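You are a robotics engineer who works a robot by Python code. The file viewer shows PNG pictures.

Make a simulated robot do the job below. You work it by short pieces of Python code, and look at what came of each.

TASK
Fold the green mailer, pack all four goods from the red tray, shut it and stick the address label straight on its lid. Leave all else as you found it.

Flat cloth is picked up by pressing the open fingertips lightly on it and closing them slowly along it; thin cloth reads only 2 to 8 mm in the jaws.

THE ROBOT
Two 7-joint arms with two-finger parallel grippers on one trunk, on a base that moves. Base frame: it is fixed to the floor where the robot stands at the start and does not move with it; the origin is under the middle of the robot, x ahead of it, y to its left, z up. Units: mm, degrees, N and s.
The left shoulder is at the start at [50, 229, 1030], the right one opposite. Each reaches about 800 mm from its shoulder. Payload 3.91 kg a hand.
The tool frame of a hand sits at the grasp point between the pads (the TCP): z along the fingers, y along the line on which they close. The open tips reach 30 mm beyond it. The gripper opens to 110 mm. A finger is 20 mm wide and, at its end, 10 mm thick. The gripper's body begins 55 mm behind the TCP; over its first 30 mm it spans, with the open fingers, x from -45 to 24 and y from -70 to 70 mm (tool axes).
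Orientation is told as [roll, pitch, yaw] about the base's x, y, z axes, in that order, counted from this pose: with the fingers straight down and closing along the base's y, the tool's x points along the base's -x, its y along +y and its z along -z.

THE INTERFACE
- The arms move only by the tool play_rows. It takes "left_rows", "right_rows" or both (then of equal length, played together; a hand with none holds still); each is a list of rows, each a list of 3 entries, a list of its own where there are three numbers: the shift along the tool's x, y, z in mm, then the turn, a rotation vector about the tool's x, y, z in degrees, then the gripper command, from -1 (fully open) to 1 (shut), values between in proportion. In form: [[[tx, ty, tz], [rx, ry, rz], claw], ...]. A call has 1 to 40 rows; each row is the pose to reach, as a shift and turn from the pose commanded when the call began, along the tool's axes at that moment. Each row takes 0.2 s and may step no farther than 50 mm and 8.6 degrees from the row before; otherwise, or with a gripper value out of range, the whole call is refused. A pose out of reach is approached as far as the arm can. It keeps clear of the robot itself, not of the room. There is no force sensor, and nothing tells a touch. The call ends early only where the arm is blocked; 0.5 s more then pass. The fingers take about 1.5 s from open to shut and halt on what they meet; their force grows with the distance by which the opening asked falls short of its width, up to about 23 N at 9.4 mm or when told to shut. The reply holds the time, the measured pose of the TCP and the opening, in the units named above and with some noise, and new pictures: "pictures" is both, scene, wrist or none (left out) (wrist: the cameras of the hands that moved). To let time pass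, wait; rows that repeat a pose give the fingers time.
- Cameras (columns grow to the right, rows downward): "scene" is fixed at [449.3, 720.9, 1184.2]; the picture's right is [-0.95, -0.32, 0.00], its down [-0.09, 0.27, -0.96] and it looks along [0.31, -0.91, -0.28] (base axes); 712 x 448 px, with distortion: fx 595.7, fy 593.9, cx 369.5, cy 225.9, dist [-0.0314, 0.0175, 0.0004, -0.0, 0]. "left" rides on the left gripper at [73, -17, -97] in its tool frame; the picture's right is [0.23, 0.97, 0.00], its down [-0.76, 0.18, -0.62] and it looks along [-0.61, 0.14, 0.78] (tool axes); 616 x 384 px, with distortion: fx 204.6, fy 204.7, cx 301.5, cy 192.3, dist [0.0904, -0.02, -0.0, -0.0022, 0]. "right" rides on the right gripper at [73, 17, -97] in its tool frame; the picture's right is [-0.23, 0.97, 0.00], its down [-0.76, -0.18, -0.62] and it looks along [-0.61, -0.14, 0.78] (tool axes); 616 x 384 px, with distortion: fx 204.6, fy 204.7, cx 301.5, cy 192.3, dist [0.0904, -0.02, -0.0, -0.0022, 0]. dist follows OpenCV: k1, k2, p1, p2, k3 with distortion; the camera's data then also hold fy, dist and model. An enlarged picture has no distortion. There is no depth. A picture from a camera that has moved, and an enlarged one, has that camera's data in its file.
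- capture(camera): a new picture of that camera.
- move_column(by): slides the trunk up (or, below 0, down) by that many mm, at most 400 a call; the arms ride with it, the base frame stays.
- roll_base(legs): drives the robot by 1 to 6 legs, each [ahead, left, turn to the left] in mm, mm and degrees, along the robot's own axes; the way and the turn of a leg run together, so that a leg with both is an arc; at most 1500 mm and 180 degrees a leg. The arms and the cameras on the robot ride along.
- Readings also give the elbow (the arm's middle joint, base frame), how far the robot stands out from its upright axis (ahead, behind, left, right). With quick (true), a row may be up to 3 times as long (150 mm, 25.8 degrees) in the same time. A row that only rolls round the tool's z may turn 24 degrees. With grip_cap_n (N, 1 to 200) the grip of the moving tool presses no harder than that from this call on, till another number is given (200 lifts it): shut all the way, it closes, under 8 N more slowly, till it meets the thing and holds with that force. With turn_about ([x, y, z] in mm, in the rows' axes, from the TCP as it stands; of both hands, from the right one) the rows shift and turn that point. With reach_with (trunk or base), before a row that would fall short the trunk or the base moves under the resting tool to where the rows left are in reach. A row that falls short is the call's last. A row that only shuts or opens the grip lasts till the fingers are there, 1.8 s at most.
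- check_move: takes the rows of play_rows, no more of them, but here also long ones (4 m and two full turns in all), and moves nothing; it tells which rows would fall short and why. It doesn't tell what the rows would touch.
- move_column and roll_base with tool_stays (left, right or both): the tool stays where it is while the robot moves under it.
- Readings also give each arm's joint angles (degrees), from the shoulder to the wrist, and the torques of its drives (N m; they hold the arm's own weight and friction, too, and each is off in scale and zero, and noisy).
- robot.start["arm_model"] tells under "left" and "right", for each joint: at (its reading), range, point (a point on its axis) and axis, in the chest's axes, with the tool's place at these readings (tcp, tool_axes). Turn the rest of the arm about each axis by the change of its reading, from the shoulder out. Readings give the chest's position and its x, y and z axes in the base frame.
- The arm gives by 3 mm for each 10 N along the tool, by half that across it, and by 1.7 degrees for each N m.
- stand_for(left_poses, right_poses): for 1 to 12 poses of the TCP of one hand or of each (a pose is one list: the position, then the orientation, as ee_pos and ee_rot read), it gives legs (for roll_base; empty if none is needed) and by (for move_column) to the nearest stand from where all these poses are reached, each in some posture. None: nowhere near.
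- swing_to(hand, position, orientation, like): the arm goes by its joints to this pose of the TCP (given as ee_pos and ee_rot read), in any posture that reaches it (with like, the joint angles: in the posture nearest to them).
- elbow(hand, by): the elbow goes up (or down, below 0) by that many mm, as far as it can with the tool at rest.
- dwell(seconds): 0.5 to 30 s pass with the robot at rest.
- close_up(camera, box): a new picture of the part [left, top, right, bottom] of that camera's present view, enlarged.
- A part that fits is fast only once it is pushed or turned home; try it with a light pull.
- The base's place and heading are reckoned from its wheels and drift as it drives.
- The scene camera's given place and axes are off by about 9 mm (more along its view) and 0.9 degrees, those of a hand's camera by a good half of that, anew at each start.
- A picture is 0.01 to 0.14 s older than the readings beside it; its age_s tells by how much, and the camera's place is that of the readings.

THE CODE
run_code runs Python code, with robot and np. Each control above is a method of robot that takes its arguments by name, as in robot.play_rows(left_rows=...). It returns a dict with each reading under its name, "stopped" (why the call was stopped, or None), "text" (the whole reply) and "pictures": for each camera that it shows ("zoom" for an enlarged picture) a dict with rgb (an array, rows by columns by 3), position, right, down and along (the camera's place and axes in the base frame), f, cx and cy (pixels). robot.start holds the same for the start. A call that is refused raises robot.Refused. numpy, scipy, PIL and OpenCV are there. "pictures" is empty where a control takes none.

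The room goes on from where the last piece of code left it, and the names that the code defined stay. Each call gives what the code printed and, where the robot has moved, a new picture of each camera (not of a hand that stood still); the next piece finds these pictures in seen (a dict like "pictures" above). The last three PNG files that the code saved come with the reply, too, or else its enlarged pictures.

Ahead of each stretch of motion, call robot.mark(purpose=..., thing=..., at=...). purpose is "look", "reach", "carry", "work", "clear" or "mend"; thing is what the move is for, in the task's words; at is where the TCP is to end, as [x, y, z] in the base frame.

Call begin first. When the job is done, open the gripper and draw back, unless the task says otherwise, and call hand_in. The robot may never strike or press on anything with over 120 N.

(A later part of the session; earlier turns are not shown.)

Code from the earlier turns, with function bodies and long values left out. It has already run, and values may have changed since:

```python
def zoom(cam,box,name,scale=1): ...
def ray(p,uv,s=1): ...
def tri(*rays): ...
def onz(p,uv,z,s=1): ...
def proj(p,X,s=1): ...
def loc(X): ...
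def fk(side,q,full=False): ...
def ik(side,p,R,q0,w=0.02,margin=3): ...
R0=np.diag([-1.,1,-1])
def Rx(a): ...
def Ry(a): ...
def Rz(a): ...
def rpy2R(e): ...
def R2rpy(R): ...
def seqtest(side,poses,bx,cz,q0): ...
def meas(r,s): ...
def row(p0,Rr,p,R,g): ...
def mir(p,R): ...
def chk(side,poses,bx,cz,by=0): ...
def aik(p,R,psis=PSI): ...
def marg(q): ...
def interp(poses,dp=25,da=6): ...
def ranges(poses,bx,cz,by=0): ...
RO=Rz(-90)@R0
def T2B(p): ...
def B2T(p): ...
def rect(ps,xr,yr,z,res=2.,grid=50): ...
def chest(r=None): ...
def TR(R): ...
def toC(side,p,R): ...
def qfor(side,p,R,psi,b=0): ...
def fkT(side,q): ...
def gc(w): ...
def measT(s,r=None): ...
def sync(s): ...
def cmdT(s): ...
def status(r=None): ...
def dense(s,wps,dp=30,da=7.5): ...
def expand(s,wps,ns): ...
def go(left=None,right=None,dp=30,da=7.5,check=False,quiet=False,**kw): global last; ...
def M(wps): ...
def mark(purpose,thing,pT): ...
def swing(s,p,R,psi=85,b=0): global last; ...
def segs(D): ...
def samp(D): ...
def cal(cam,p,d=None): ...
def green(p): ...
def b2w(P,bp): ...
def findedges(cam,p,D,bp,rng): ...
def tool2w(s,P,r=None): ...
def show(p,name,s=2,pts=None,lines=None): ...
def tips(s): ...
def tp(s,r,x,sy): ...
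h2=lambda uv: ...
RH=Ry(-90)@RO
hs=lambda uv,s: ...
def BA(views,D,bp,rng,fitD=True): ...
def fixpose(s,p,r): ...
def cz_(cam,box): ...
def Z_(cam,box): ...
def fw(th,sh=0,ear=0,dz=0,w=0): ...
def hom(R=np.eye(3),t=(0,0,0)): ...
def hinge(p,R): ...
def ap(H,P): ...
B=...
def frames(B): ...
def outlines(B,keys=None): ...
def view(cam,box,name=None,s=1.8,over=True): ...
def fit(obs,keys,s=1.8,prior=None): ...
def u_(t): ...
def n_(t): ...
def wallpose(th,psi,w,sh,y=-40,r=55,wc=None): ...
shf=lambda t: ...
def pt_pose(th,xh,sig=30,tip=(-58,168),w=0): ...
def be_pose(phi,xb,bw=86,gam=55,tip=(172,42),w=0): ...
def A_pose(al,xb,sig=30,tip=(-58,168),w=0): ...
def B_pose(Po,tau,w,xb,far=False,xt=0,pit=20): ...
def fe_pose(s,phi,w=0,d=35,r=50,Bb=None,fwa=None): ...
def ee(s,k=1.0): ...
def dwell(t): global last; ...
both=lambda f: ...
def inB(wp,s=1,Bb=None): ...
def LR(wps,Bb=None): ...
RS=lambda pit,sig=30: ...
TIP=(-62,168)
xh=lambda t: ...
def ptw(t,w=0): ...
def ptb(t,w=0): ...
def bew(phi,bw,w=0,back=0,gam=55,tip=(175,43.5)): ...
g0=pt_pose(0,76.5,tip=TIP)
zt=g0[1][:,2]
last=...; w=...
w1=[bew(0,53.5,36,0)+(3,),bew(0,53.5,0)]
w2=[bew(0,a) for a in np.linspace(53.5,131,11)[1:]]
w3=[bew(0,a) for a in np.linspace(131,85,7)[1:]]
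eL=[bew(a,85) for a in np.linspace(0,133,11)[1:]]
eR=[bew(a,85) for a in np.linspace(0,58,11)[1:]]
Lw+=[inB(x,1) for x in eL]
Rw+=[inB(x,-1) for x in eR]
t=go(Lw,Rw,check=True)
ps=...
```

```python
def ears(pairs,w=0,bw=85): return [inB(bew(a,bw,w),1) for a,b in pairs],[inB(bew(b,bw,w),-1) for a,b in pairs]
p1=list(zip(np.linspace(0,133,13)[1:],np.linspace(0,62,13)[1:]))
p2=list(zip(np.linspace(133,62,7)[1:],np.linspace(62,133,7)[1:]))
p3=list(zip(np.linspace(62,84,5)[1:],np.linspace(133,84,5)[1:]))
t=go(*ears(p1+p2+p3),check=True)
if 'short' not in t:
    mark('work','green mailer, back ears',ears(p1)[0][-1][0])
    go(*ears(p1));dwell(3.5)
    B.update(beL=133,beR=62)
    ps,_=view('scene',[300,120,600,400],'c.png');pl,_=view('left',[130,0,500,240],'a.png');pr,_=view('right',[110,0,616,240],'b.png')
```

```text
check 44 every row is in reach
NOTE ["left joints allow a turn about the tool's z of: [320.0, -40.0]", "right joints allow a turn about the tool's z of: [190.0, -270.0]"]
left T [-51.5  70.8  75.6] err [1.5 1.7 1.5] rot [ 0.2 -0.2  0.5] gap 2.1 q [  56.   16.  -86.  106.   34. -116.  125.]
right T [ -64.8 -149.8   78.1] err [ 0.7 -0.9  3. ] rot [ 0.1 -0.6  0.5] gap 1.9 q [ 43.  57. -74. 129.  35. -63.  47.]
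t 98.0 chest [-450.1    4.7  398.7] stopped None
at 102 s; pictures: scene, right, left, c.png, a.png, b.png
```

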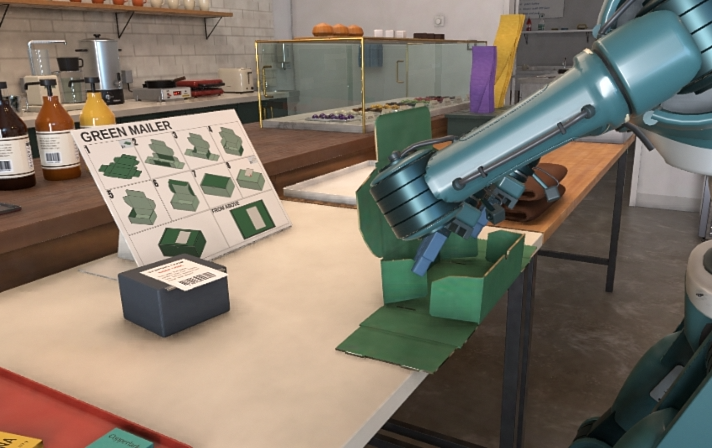

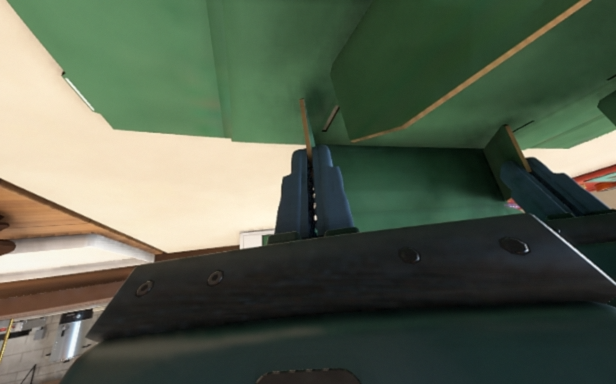

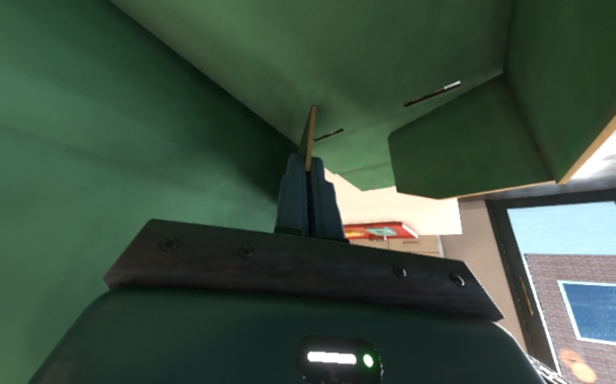

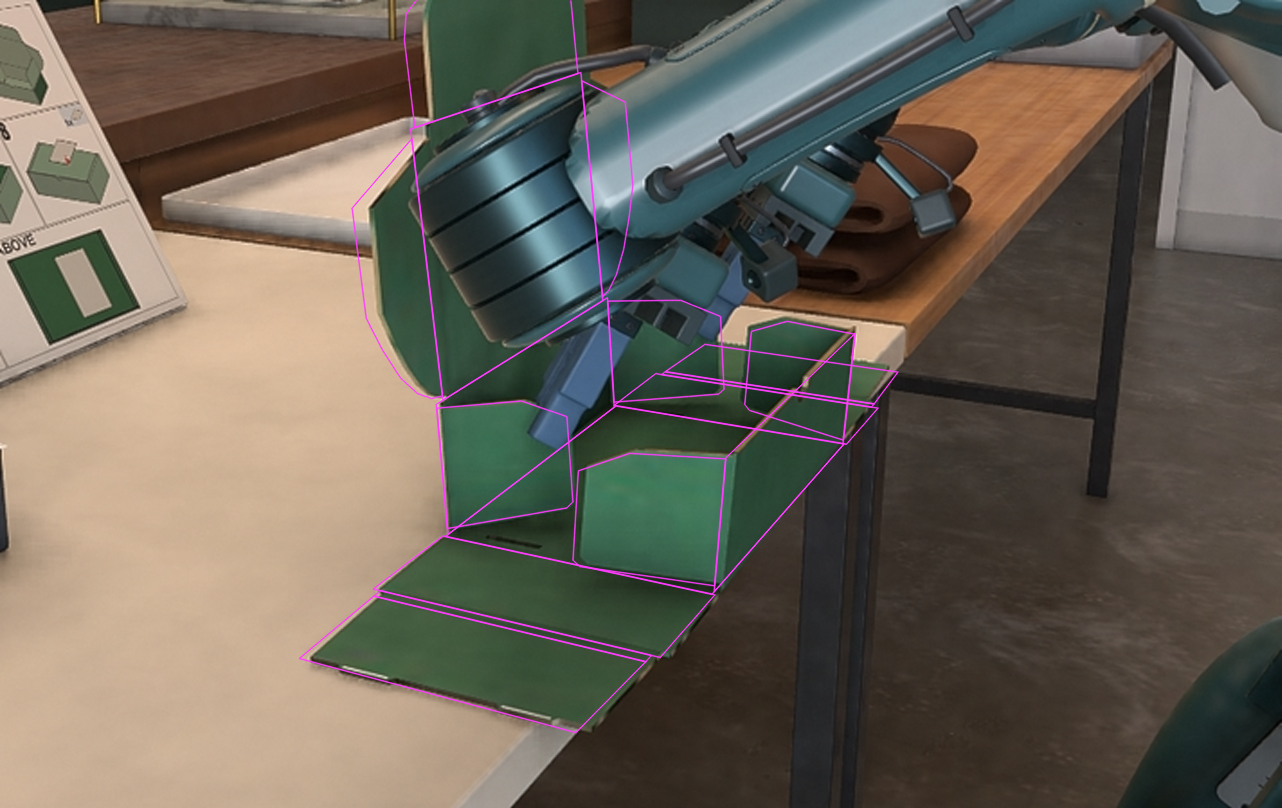

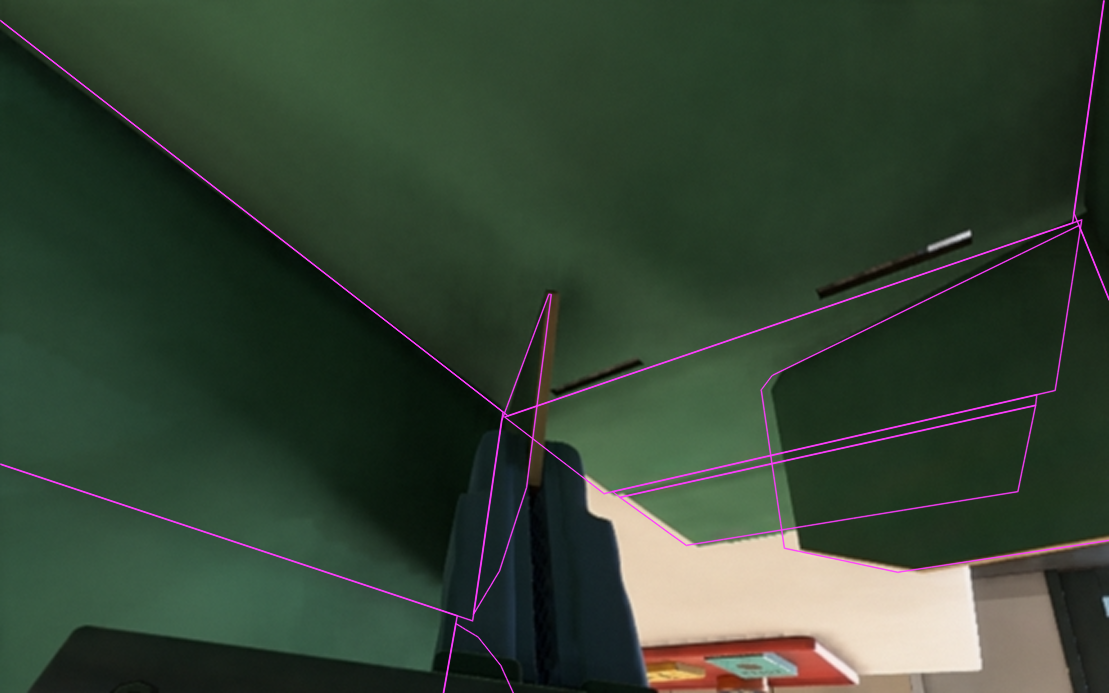

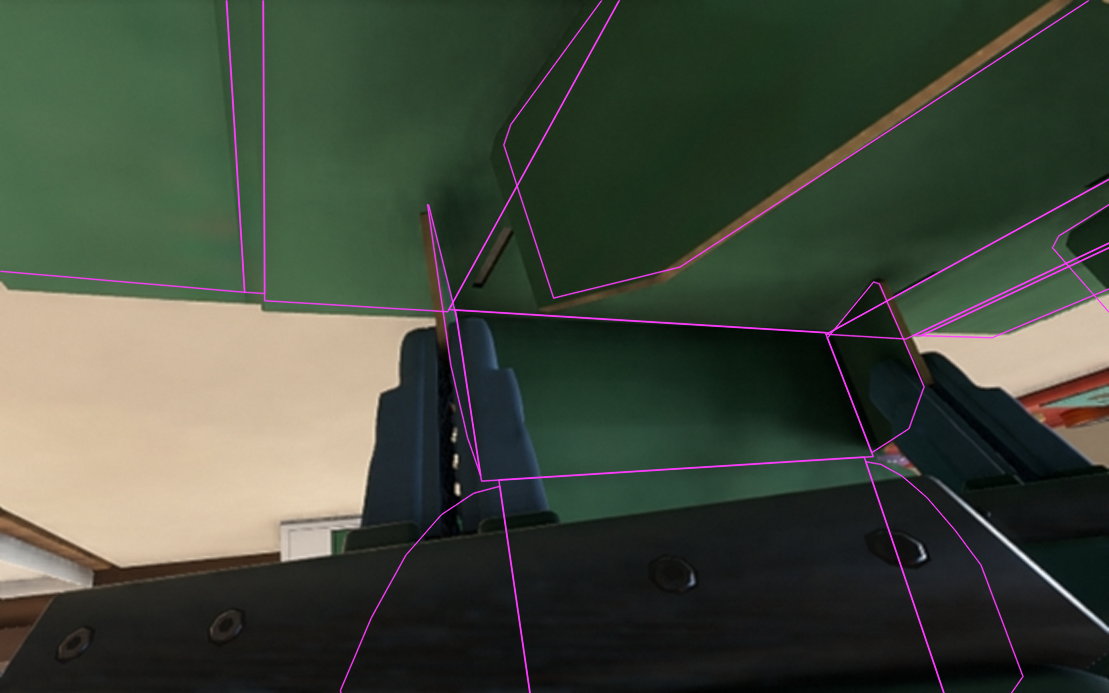

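```python
mark('work','green mailer, back ears',ears(p2)[1][-1][0])
go(*ears(p2));dwell(3.5)
Lw,Rw=ears(p3);a_,b_=ears([(84,84)],w=40)
go(Lw+a_,Rw+b_)
B.update(beL=77,beR=77,bw=82,lid=1)
ps,_=view('scene',[300,120,600,400],'c.png');pl,_=view('left',[60,0,500,240],'a.png');pr,_=view('right',[110,0,550,240],'b.png')
```

```text
NOTE ["left joints allow a turn about the tool's z of: [270.0, -190.0]", "right joints allow a turn about the tool's z of: [40.0, -320.0]"]
left T [-63.5 155.5  76.1] err [ 0.4 -0.2  1. ] rot [-0.1 -0.6 -0.3] gap 1.9 q [  74.   57. -109.  129.   34.  -53.   65.]
right T [-52.2 -61.9  76.1] err [1.5 0.5 2. ] rot [-0.2 -0.6  0.1] gap 1.9 q [  56.   15.  -86.  105.   33. -116.  124.]
t 104.4 chest [-448.8    4.6  398.2] stopped None
NOTE ["left joints allow a turn about the tool's z of: [300.0, -150.0]", "right joints allow a turn about the tool's z of: [150.0, -300.0]"]
left T [-73.7 129.3  76. ] err [-1.3  1.   0.2] rot [ 0.3 -0.  -0.4] gap 40.1 q [  68.   44. -104.  130.   28.  -78.   92.]
right T [ -72.4 -121.6   77.5] err [ 1.3 -0.2  1.7] rot [ 0.  -0.2 -0.1] gap 40.1 q [ 64.  44. -99. 130.  28. -79.  89.]
t 110.3 chest [-448.     6.4  399.7] stopped None
at 110 s; pictures: scene, right, left, c.png, a.png, b.png
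```

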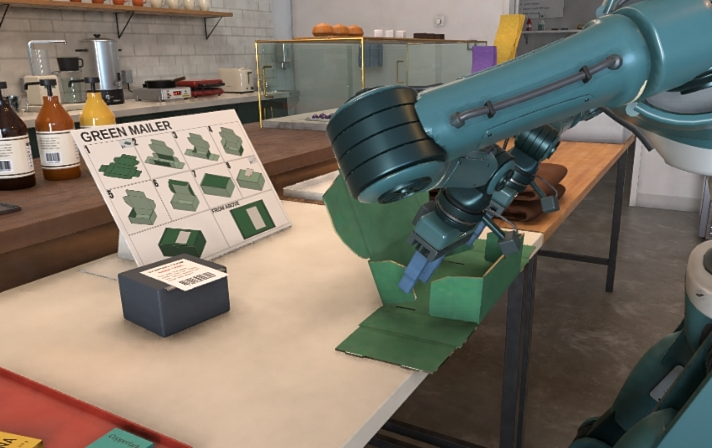

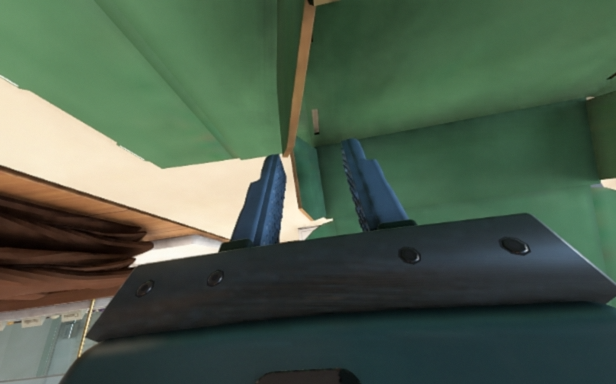

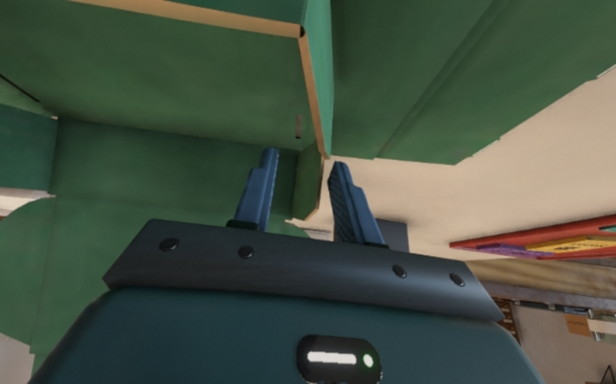

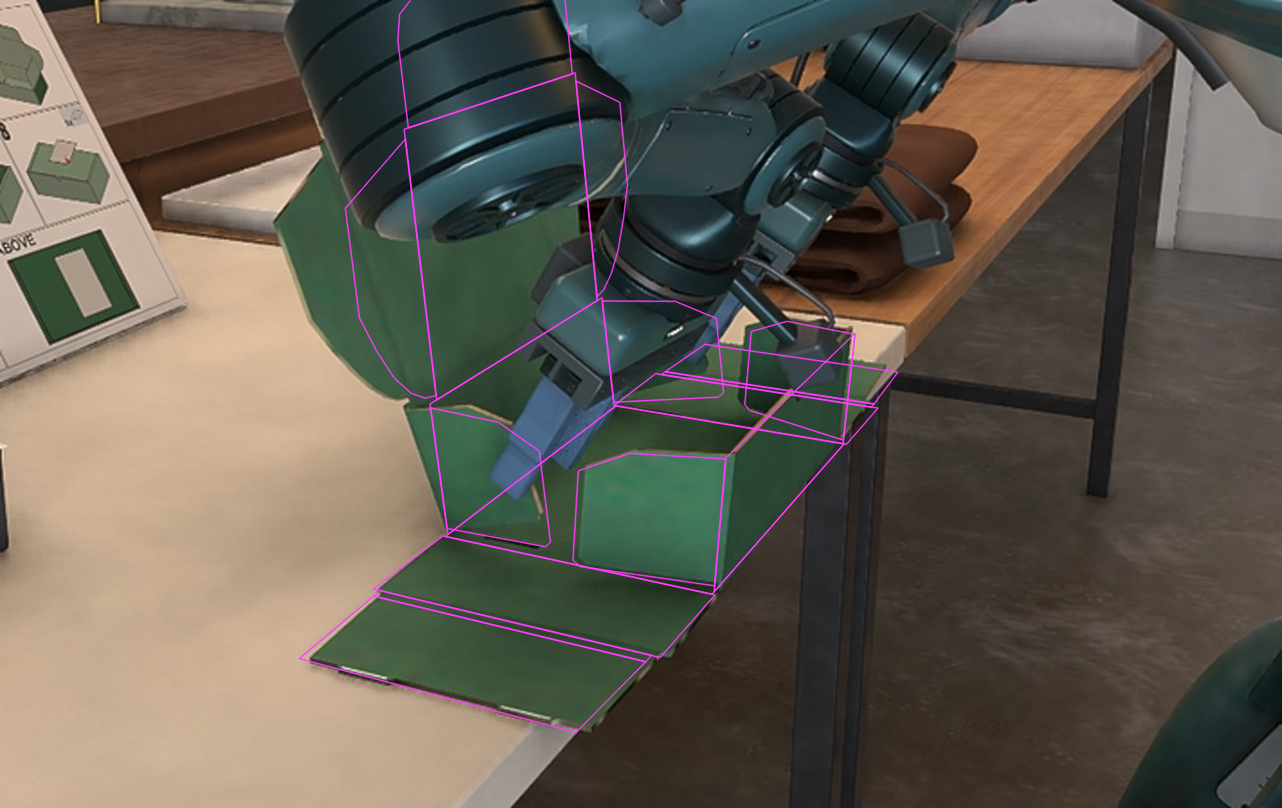

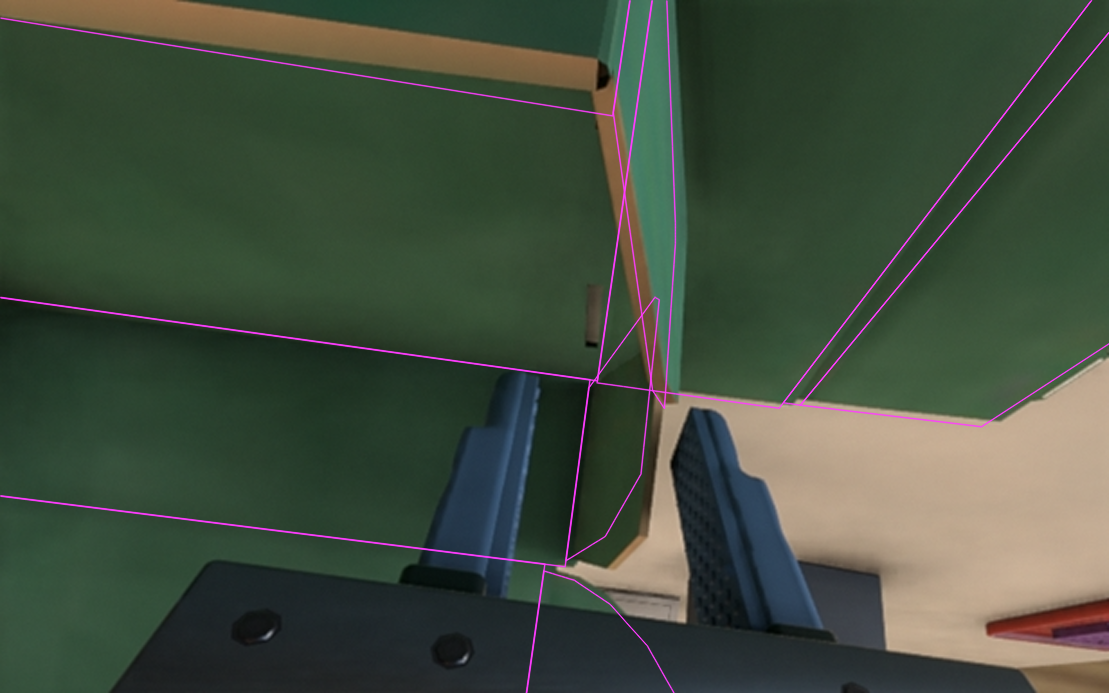

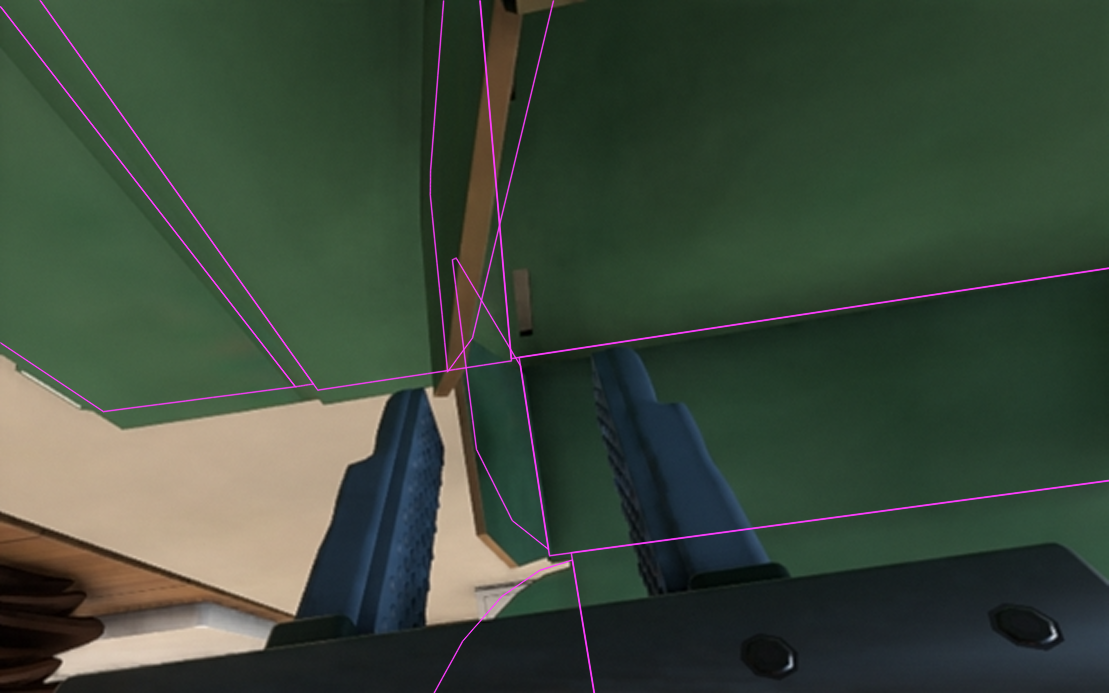

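```python
fit([(ps,'bw',(151.5,117,1.5),(405,402)),(ps,'beL',(83,189.8,1.5),(542,516)),(ps,'wL',(271.3,175.5,1.5),(276,219)),(ps,'s2L',(70.9,275.5,3),(311,656)),(ps,'s2L',(-70.9,275.5,3),(588,724)),(ps,'fw',(-149.8,117,1.5),(735,451)),
(pl,'beL',(132.9,189.8,1.5),(644,536)),(pl,'beL',(145.9,164.5,1.5),(610,568)),(pl,'fw',(-149.8,117,1.5),(602,75)),(pl,'floor',(56,111,3),(585,346)),(pl,'s2L',(70.9,275.5,3),(1000,421)),
(pr,'beR',(132.9,-189.8,1.5),(480,533)),(pr,'beR',(145.9,-164.5,1.5),(515,566)),(pr,'floor',(56,-111,3),(533,335)),(pr,'s2R',(70.9,-275.5,3),(122,429))],['x','y','yaw','bw','lid','beL','beR','fw'])
def Aw(al,be,w=0,back=0,sig=25,tip=(-58,238),dx=0,dz=0):
    R=Rz(-sig)@RH;p=np.array([tip[0],tip[1],1.5])-(30+back)*R[:,2]
    H=hinge((0,120,1.5),Rx(al))@hinge((0,195,1.5),Rx(be/2))@hinge((0,202,1.5),Rx(be/2))
    return (ap(H,p)+[dx,0,dz],H[:3,:3]@R,w)
e=bew(84,85,40,45)
w=[e,((-22,195,112),Rz(-25)@Ry(-33)@Rz(-20)@R0,36),((-28,262,82),RS(42,32),32),((-72,275,45),RS(64,28),28),Aw(0,0,28,30,dz=2)]
t=go(*LR(w+[Aw(0,0,28)]+[Aw(a,a/4,dx=a*.4) for a in(20,40,60,88)]),check=True)
if 'short' not in t:
    mark('clear','green mailer, back ears',inB(w[0])[0]);go(*LR(w[:1]),quiet=True)
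    mark('reach','green mailer, side walls',inB(Aw(0,0))[0]);go(*LR(w[1:]))
    pl,_=view('left',[200,0,500,240]);pr,_=view('right',[110,0,410,240]);ps,_=view('scene',[300,200,560,420])
    edge=T2B([[-132,-380,0],[-132,400,0]])
    for p,n in((pl,'a.png'),(pr,'b.png'),(ps,'c.png')): show(p,n,1.8,lines=outlines(B,['floor','oL','oR','s2L','s2R','feL','feR','fw','beL','beR'])+[edge])
```

```text
{'x': -79.3, 'y': 2.8, 'yaw': 1.4, 'bw': 69.3, 'lid': 0.9, 'beL': 74.0, 'beR': 74.5, 'fw': 86.4} res mm [-0.3  3.2 -0.6  0.4  0.4  1.3 -1.1  1.6  1.7  2.4 -0.8  2.8 -0.4  0.1 -0.4  0.6 -2.4 -0.2 -2.3  0.5 -1.7  0.6 -0.2 -1.  -0.  -0.8  1.6 -1.3  1.1 -1.4]
check 45 left hand would fall short: row 36, 37, 38, 39, 40 (row 36: joint 4 at its end (1 is at the shoulder); short by 13.0 mm and 6.0 degrees; the last pose is in reach with the trunk moved by 50.0 mm; with reach_with the robot looks for a place from which the rows are in reach)
right hand would fall short: row 36, 37, 38 (row 36: joint 4 at its end (1 is at the shoulder); short by 5.0 mm and 2.0 degrees; another posture of the arm reaches the last pose; with reach_with the robot looks for a place from which the rows are in reach)
at 110 s; pictures: scene
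```

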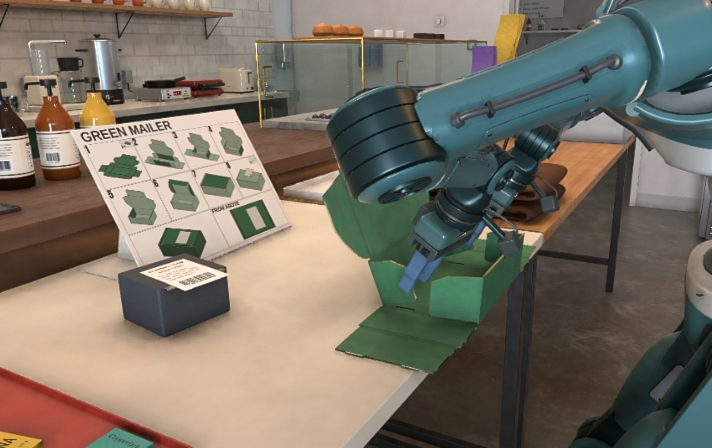

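```python
import functools
Aw=functools.partial(Aw,sig=5,tip=(-56,240))
w=[e,((-22,195,112),Rz(-22)@Ry(-33)@Rz(-20)@R0,36),((-28,258,80),RS(44,25),32),((-76,258,42),RS(66,14),28),Aw(0,0,28,30,dz=2)]
t=go(*LR(w+[Aw(0,0,28)]+[Aw(a,a/4,dx=a*.6) for a in(20,40,60,88)]),check=True)
if 'short' not in t:
    mark('clear','green mailer, back ears',inB(w[0])[0]);go(*LR(w[:1]),quiet=True)
    mark('reach','green mailer, side walls',inB(Aw(0,0))[0]);go(*LR(w[1:]))
    pl,_=view('left',[200,0,500,240]);pr,_=view('right',[110,0,410,240]);ps,_=view('scene',[300,200,560,420])
    edge=T2B([[-132,-380,0],[-132,400,0]])
    for p,n in((pl,'a.png'),(pr,'b.png'),(ps,'c.png')): show(p,n,1.8,lines=outlines(B,['floor','oL','oR','s2L','s2R','feL','feR','fw','beL','beR'])+[edge])
```

```text
check 44 left hand would fall short: row 34, 35, 36, 37, 38, 39, 40 (row 34: the arm would meet the robot's body; short by 7.0 mm and 4.0 degrees; another posture of the arm reaches the last pose; with reach_with the robot looks for a place from which the rows are in reach)
right hand would fall short: row 38, 39, 40 (row 38: joint 4 at its end (1 is at the shoulder); short by 6.0 mm and 158.0 degrees; another posture of the arm reaches the last pose; with reach_with the robot looks for a place from which the rows are in reach)
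at 110 s; pictures: scene
```

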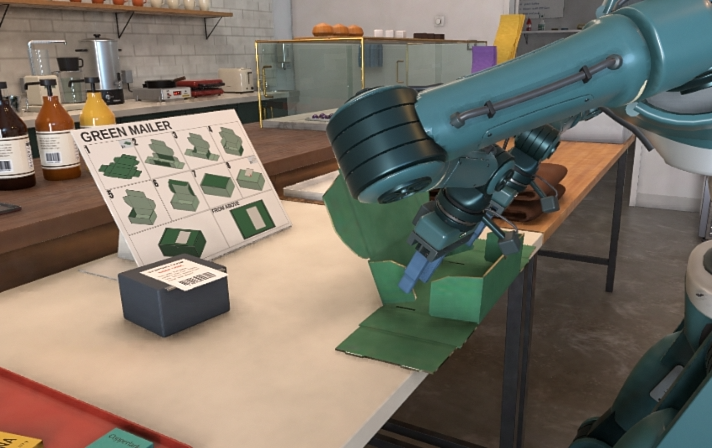

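```python
dxa=lambda a:float(np.interp(a,[0,12,40,54,88],[0,0,62,82,112]))
for sg in(5,12,20):
    Aw=functools.partial(Aw,sig=sg,tip=(-57,240))
    w=[e,((-22,195,112),Rz(-22)@Ry(-33)@Rz(-20)@R0,36),((-28,258,80),RS(44,25),32),((-76,260,42),RS(66,(25+sg)/2),28),Aw(0,0,28,30,dz=2)]
    t=go(*LR(w+[Aw(0,0,28)]+[Aw(a,a/4,dx=dxa(a)) for a in(12,26,40,54,70,88)]),check=True)
```

```text
check 44 left hand would fall short: row 38, 39, 40 (row 38: the arm would meet the robot's body; short by 2.0 mm and 47.0 degrees; another posture of the arm reaches the last pose; with reach_with the robot looks for a place from which the rows are in reach)
right hand would fall short: row 38, 39, 40 (row 38: the arm would meet the robot's body; short by 2.0 mm and 39.0 degrees; another posture of the arm reaches the last pose; with reach_with the robot looks for a place from which the rows are in reach)
check 44 left hand would fall short: row 39, 40 (row 39: the arm would meet the robot's body; short by 2.0 mm and 33.0 degrees; another posture of the arm reaches the last pose; with reach_with the robot looks for a place from which the rows are in reach)
right hand would fall short: row 38, 39, 40 (row 38: the arm would meet the robot's body; short by 2.0 mm and 48.0 degrees; another posture of the arm reaches the last pose; with reach_with the robot looks for a place from which the rows are in reach)
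check 43 left hand would fall short: row 39, 40 (row 39: the arm would meet the robot's body; short by 3.0 mm and 72.0 degrees; another posture of the arm reaches the last pose; with reach_with the robot looks for a place from which the rows are in reach)
right hand would fall short: row 38, 39, 40 (row 38: the arm would meet the robot's body; short by 2.0 mm and 50.0 degrees; another posture of the arm reaches the last pose; with reach_with the robot looks for a place from which the rows are in reach)
at 110 s; pictures: scene
```

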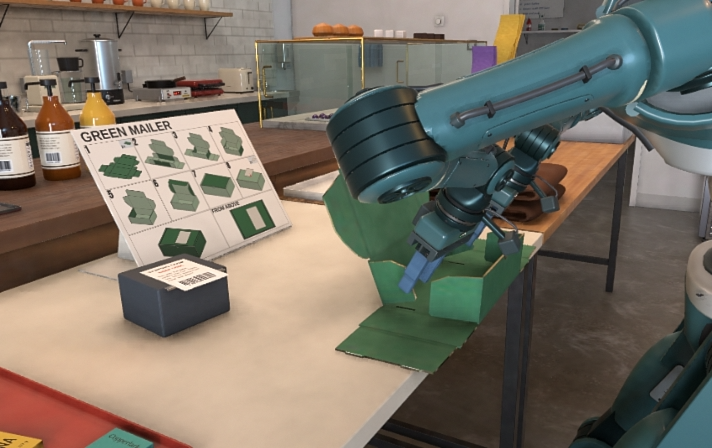

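```python
Aw=functools.partial(Aw,sig=12,tip=(-57,240))
for a in(0,26,54,70,88):
    p,R,_=inB(Aw(a,a/4,dx=dxa(a)))
    print(a,[qfor('left',p,R,psi).round().astype(int).tolist() for psi in(40,70,100)],p-190*R[:,2])
pre=lambda sg:[e,((-22,195,112),Rz(-22)@Ry(-33)@Rz(-20)@R0,36),((-28,258,80),RS(44,25),32),((-76,260,42),RS(66,(25+sg)/2),28),Aw(0,0,28,30,dz=2,sig=sg)]
for sg,dm,bf in((12,112,0),(12,150,0),(20,150,0),(12,150,.25),(20,180,.25)):
    dxa=lambda a:float(np.interp(a,[0,12,40,54,88],[0,0,62,82,dm]))
    print(sg,dm,bf);t=go(*LR(pre(sg)+[Aw(0,0,28,sig=sg)]+[Aw(a,a*bf,dx=dxa(a),sig=sg) for a in(12,26,40,54,70,88)]),check=True)
```

```text
0 [[-44, 27, -14, 105, -148, -36, 72], [-31, 48, -41, 105, -114, -55, 50], [4, 58, -89, 105, -93, -78, 44]] [-358.3  281.8    1.5]
26 [[-45, 32, -14, 123, -107, -24, 1], [-29, 55, -41, 123, -88, -50, -5], [21, 64, -100, 123, -76, -77, -1]] [-326.8  261.    82.8]
54 [[-25, 36, -31, 132, -59, -44, -81], [3, 54, -65, 132, -58, -67, -63], [50, 54, -117, 132, -50, -90, -47]] [-274.2  197.7  145.6]
70 [[-12, 32, -45, 131, -56, -59, -106], [18, 46, -78, 131, -51, -81, -89], [56, 42, -117, 131, -39, -101, -69]] [-258.9  149.1  162.5]
88 [[-1, 25, -55, 125, -59, -71, -129], [28, 34, -84, 125, -48, -93, -113], [58, 30, -115, 125, -30, -110, -92]] [-241.7   91.7  162.1]
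12 112 0
check 41 every row is in reach
12 150 0
check 41 every row is in reach
20 150 0
check 40 every row is in reach
12 150 0.25
check 44 left hand would fall short: row 39, 40 (row 39: the arm would meet the robot's body; short by 4.0 mm and 59.0 degrees; another posture of the arm reaches the last pose; with reach_with the robot looks for a place from which the rows are in reach)
right hand would fall short: row 38, 39, 40 (row 38: the arm would meet the robot's body; short by 3.0 mm and 48.0 degrees; another posture of the arm reaches the last pose; with reach_with the robot looks for a place from which the rows are in reach)
20 180 0.25
check 43 left hand would fall short: row 39, 40 (row 39: the arm would meet the robot's body; short by 2.0 mm and 25.0 degrees; another posture of the arm reaches the last pose; with reach_with the robot looks for a place from which the rows are in reach)
right hand would fall short: row 38, 39, 40 (row 38: the arm would meet the robot's body; short by 3.0 mm and 42.0 degrees; another posture of the arm reaches the last pose; with reach_with the robot looks for a place from which the rows are in reach)
at 110 s; pictures: scene
```

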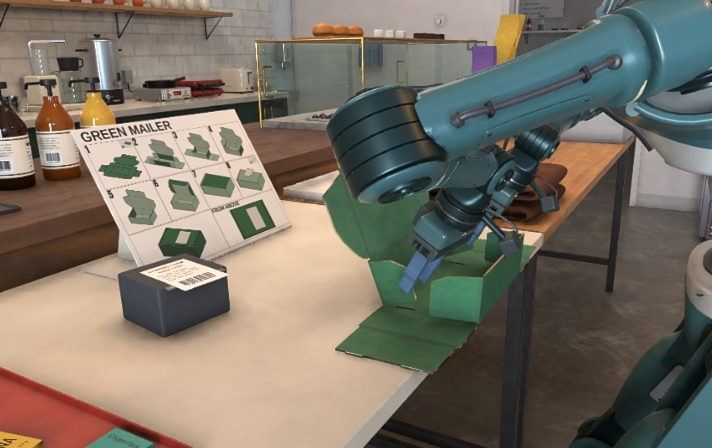

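```python
dxa=lambda a:float(np.interp(a,[0,12,40,54,88],[0,0,62,82,112]))
w=pre(12)
mark('clear','green mailer, back ears',inB(w[0])[0]);go(*LR(w[:1]),quiet=True)
mark('reach','green mailer, side walls',inB(Aw(0,0))[0]);go(*LR(w[1:]))
pl,_=view('left',[200,0,500,240]);pr,_=view('right',[110,0,410,240]);ps,_=view('scene',[300,200,560,420])
edge=T2B([[-132,-380,0],[-132,400,0]])
for p,n in((pl,'a.png'),(pr,'b.png'),(ps,'c.png')): show(p,n,1.8,lines=outlines(B,['floor','oL','oR','s2L','s2R','feL','feR','fw','beL','beR'])+[edge])
```

```text
NOTE ["left joints allow a turn about the tool's z of: [300.0, -150.0]", "right joints allow a turn about the tool's z of: [160.0, -300.0]"]
NOTE ["left joints allow a turn about the tool's z of: [210.0, -110.0]", "right joints allow a turn about the tool's z of: [120.0, -220.0]"]
left T [-201.5  251.9    4.9] err [-0.5 -0.5  1.4] rot [ 0.  -0.4 -0.3] gap 27.8 q [  25.   56. -121.  106.  -87.  -95.   44.]
right T [-188.  -253.7    3.4] err [ 0.8 -1.3 -0.1] rot [ 0.1 -0.2  0.2] gap 28.0 q [  30.   58. -123.  105.  -88.  -91.   47.]
t 116.4 chest [-449.3    5.   397.2] stopped None
at 117 s; pictures: scene, right, left, a.png, b.png, c.png
```

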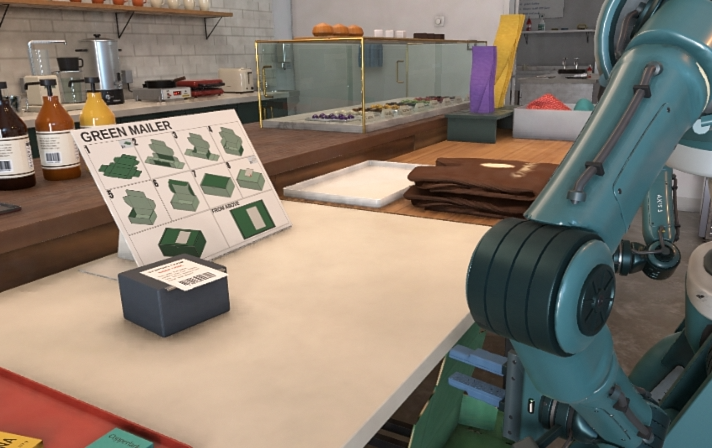

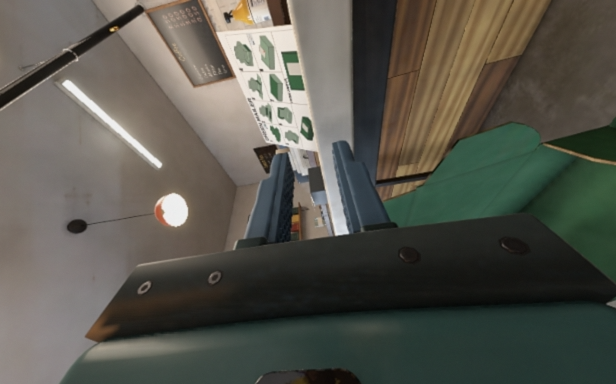

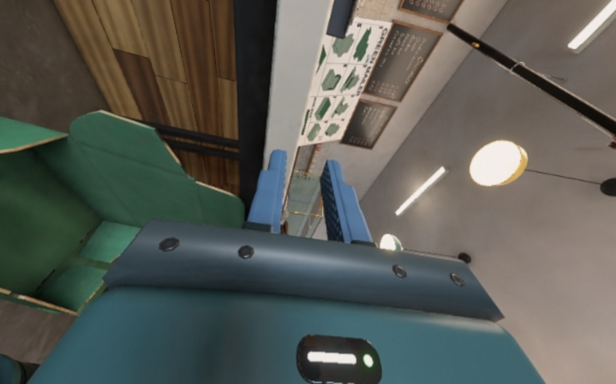

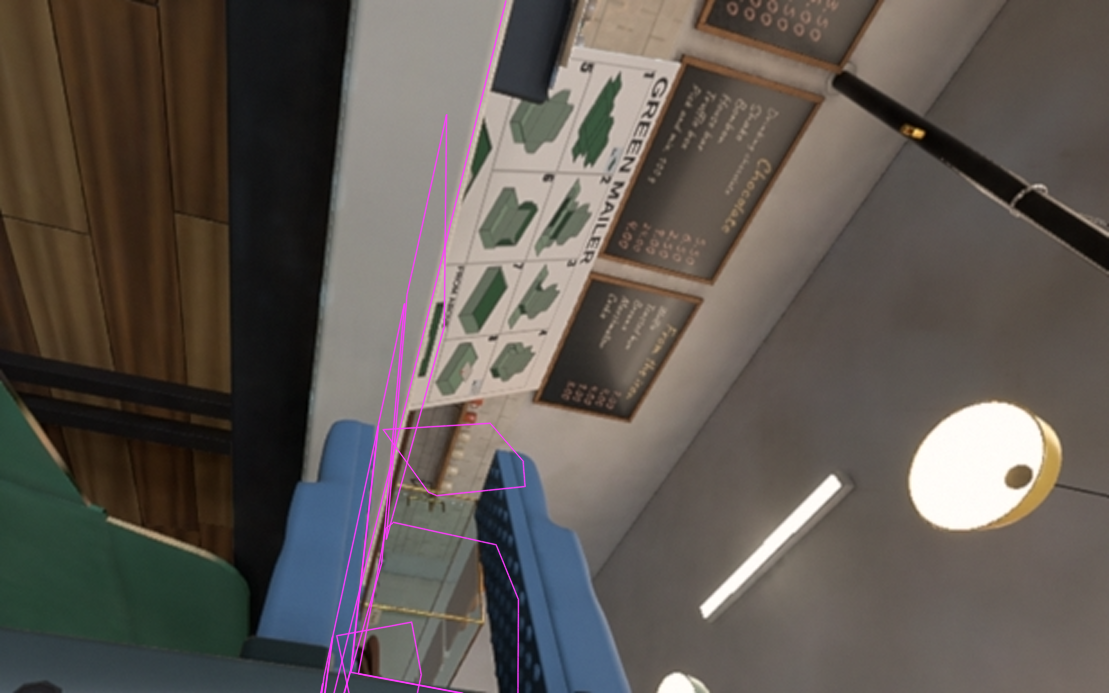

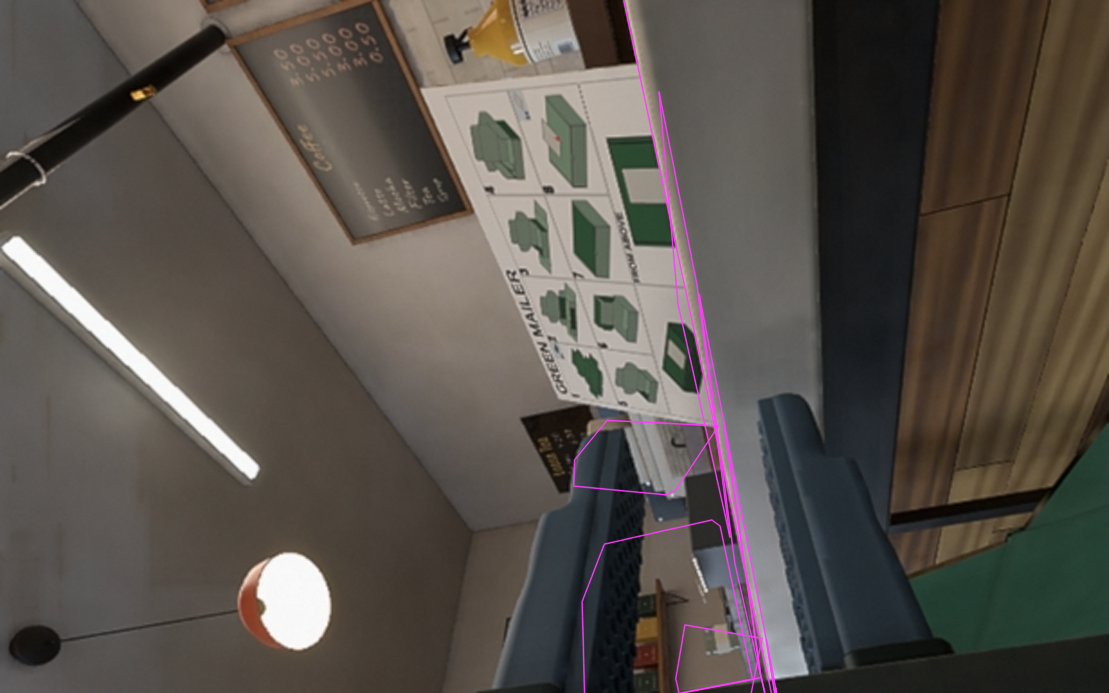

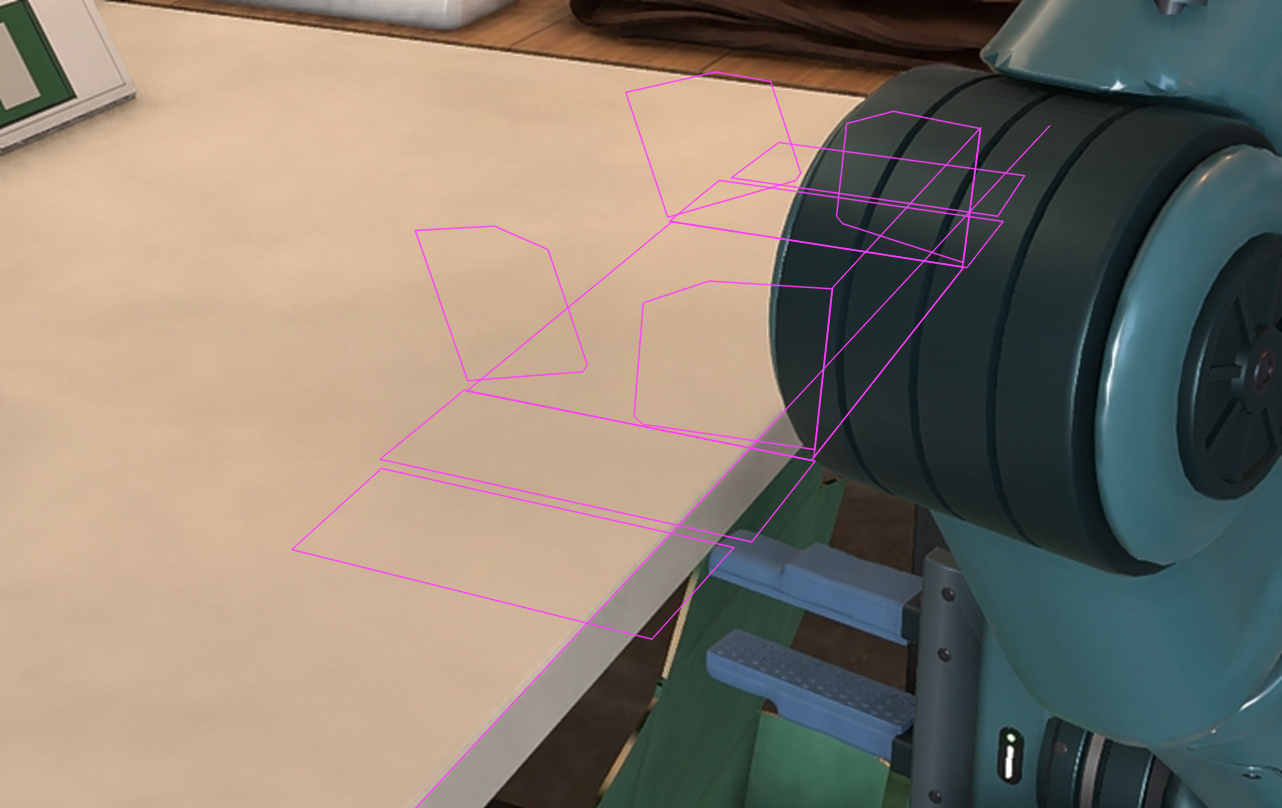

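```python
ps=Z_('scene',[380,300,620,448]);pl=Z_('left',[0,80,290,340]);pr=Z_('right',[350,80,616,330])
show(ps,'a.png',1.8);show(pl,'b.png',1.8);show(pr,'c.png',1.8)
print(last['text'])
```

```text
time_s: 116.4
left_ee_pos: [533.5, 66.2, 804.4]
left_ee_rot: [90.4, 0.1, -111.0]
left_finger_gap: 27.8
left_joint angles: [25.2, 56.3, -120.7, 106.3, -86.8, -95.3, 43.8]
left_joint torques: [2.13, 6.08, 0.77, 4.74, -0.51, -0.73, -0.07]
left_elbow: [451.2, 315.9, 1025.4]
right_ee_pos: [458.1, -433.9, 802.9]
right_ee_rot: [-90.2, -0.1, 93.5]
right_finger_gap: 28.0
right_joint angles: [29.6, 58.2, -122.7, 105.4, -87.7, -91.2, 47.3]
right_joint torques: [5.89, 3.9, 0.38, 3.59, -0.72, -0.38, 0.1]
right_elbow: [287.5, -634.9, 1034.0]
left joints allow a turn about the tool's z of: [210.0, -110.0]
right joints allow a turn about the tool's z of: [120.0, -220.0]
trunk travel left (down, up): [-418.0, 85.0]
robot x, y, heading: [244.2, -132.4, -10.3]
stands out: [295.0, 295.0, 549.0, 555.0]
chest position: [246.3, -133.4, 1196.7]
chest axes: [[0.9831, -0.183, -0.0001], [0.183, 0.9831, 0.0], [0.0001, -0.0001, 1.0]]
at 117 s; pictures: a.png, b.png, c.png
```

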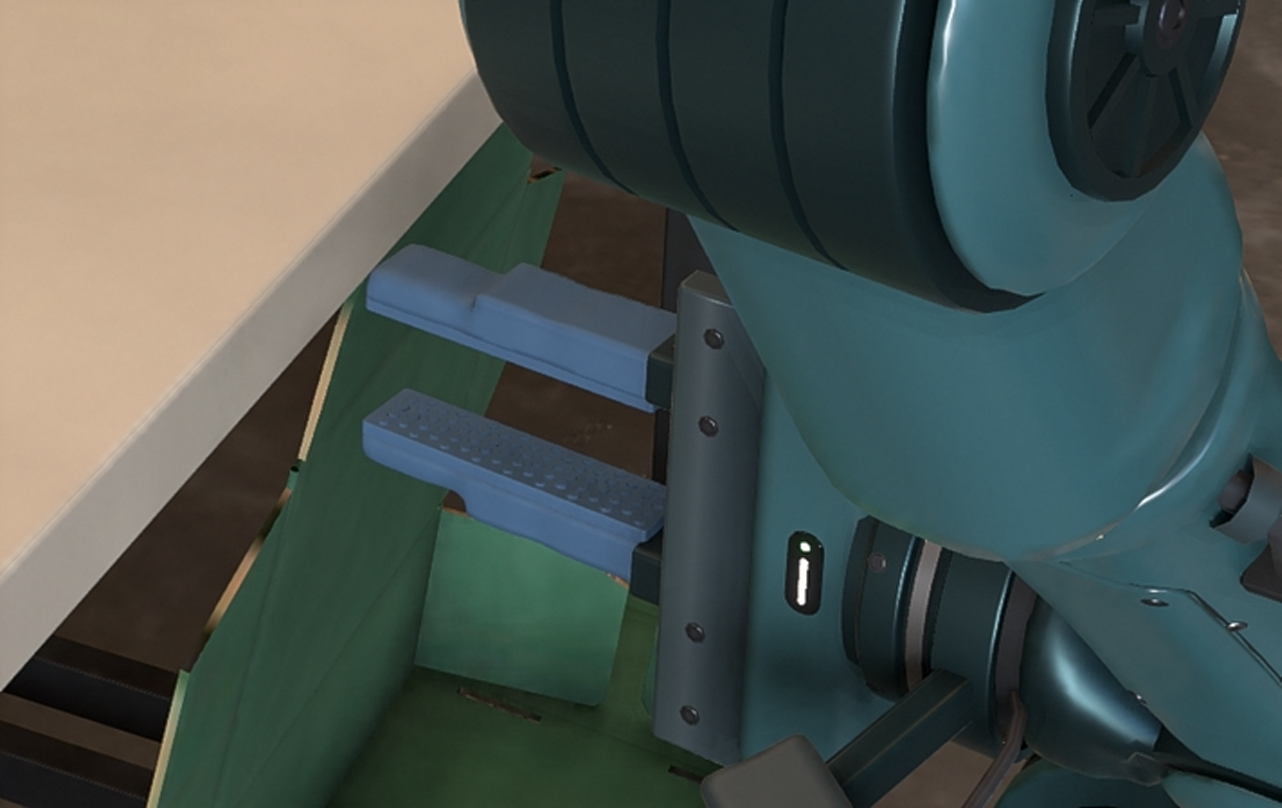

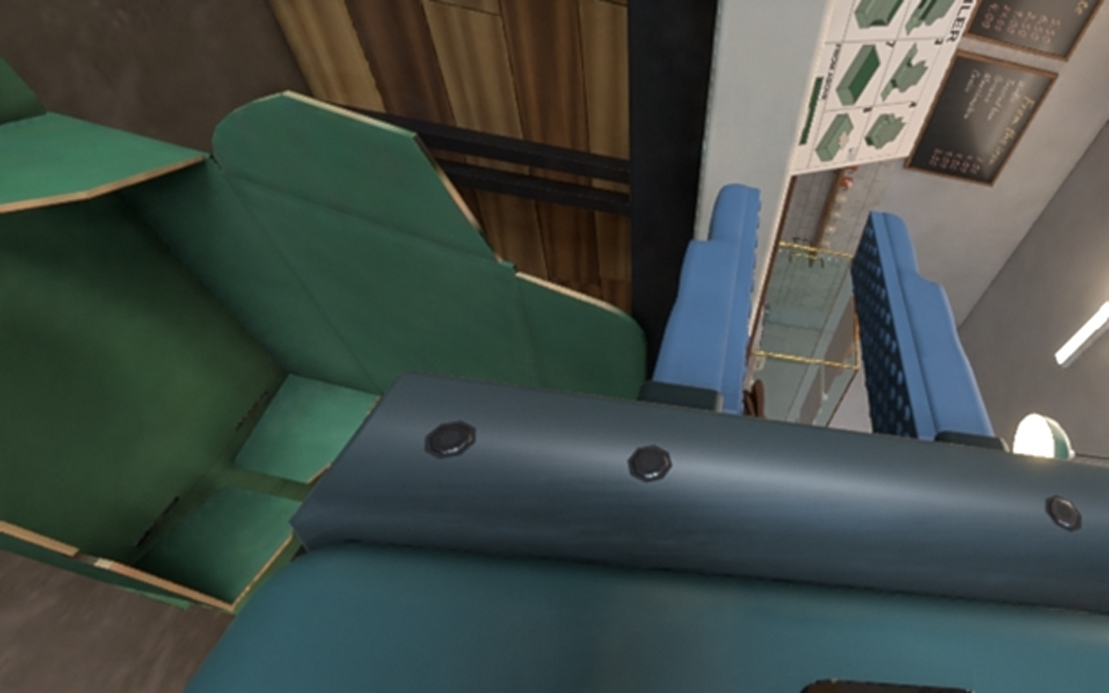

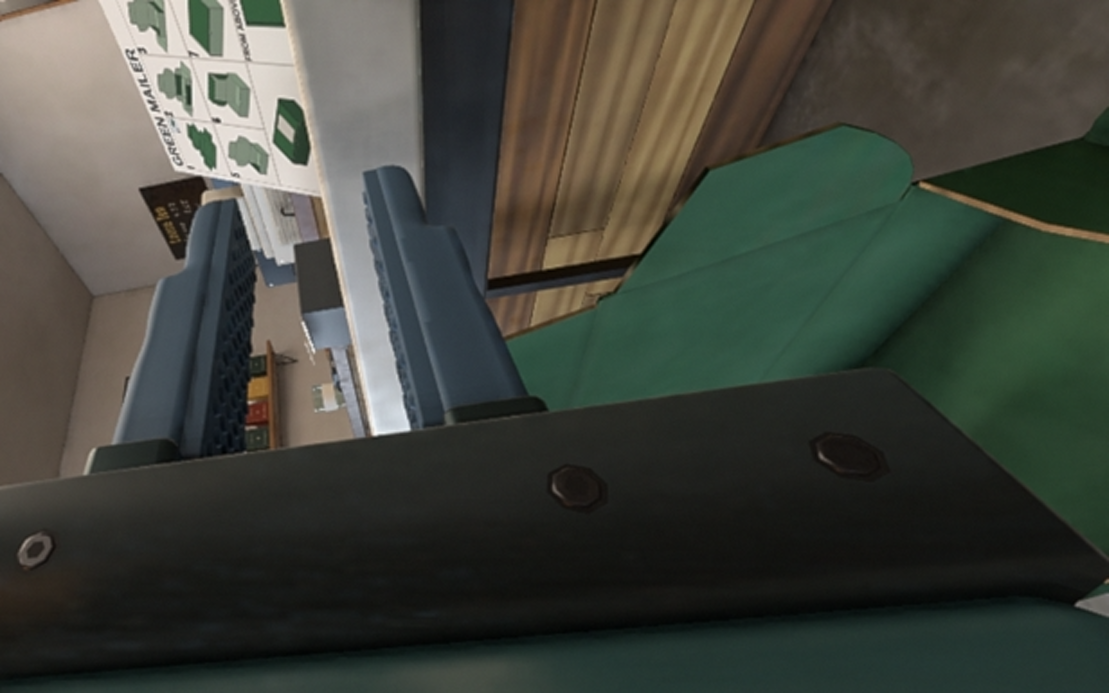

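```python
B_table=dict(B)
_fr=frames
def frames(B):
    F=_fr(B);r=B.get('roll',0)
    if r:
        H0=hom(Rz(B['yaw']),(B['x'],B['y'],B['z']));Q=H0@hom(Rx(r))@np.linalg.inv(H0)
        F={k:Q@v for k,v in F.items()}
    return F
B.update(x=-230,y=0,z=-300,yaw=0,pitch=0,roll=0.1,bw=75)
obs=[(pl,'wL',(271.3,175.5,1.5),(414,132)),(pl,'wL',(215,175.5,1.5),(287,93)),(pl,'lid',(300,109.5,1.5),(513,266)),(pl,'bw',(151.5,117,1.5),(210,155)),(pl,'beL',(145.9,164.5,1.5),(85,194)),(pl,'floor',(76.5,-117,3),(288,374)),(pl,'floor',(-76.5,-117,3),(135,560)),(pl,'fw',(-149.8,-117,1.5),(232,608)),
(pr,'wR',(271.3,-175.5,1.5),(707,169)),(pr,'wR',(215,-175.5,1.5),(841,124)),(pr,'lid',(300,-109.5,1.5),(598,298)),(pr,'bw',(151.5,-117,1.5),(916,183)),(pr,'beR',(145.9,-164.5,1.5),(1045,229)),
(ps,'lid',(300,109.5,1.5),(295,467)),(ps,'wL',(271.3,175.5,1.5),(183,673)),(ps,'lid',(300,-109.5,1.5),(557,170)),(ps,'floor',(76.5,-117,3),(415,667)),(ps,'bw',(151.5,-117,1.5),(442,508)),(ps,'beR',(83,-189.8,1.5),(600,706))]
fit(obs,['x','y','z','yaw','pitch','roll','bw','lid','fw','beL','beR','wL','wR'])
pl2=Z_('left',[0,0,420,384]);pr2=Z_('right',[250,0,616,384])
show(pl2,'a.png',2,lines=outlines(B));show(pr2,'b.png',2,lines=outlines(B));show(ps,'c.png',1.8,lines=outlines(B))
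F=frames(B)
for k,P_ in(('flap',(365,0,1.5)),('lid',(300,0,1.5)),('floor',(76.5,0,0)),('floor',(-76.5,0,0)),('fw',(-149.8,0,1.5))): print(k,ap(F[k],P_))
```

```text
{'x': -123.3, 'y': 10.9, 'z': -337.4, 'yaw': 0.5, 'pitch': -3.1, 'roll': 0.0, 'bw': 98.9, 'lid': 1.0, 'fw': 79.6, 'beL': 78.5, 'beR': 78.1, 'wL': -0.5, 'wR': -2.3} res mm [ 0.2  0.7 -2.6 -3.1 -2.1  0.4  3.1  0.   0.5 -0.3  5.4 -8.2 -6.5 12.9  5.   4.2 -0.2 -0.1  1.5 -2.5  3.7  2.4 -2.7  0.5  3.1  0.2  0.8  1.2 -0.4 -2.1 -7.4  0.7 -7.7
 -4.4 -0.5 -3.2 -4.7  1.7]
flap [-110.4   11.   -54.5]
lid [ -95.8   11.1 -117.9]
floor [ -46.7   11.6 -337.4]
floor [-199.5   10.2 -345.8]
fw [-216.7   10.  -273. ]
at 117 s; pictures: a.png, b.png, c.png
```

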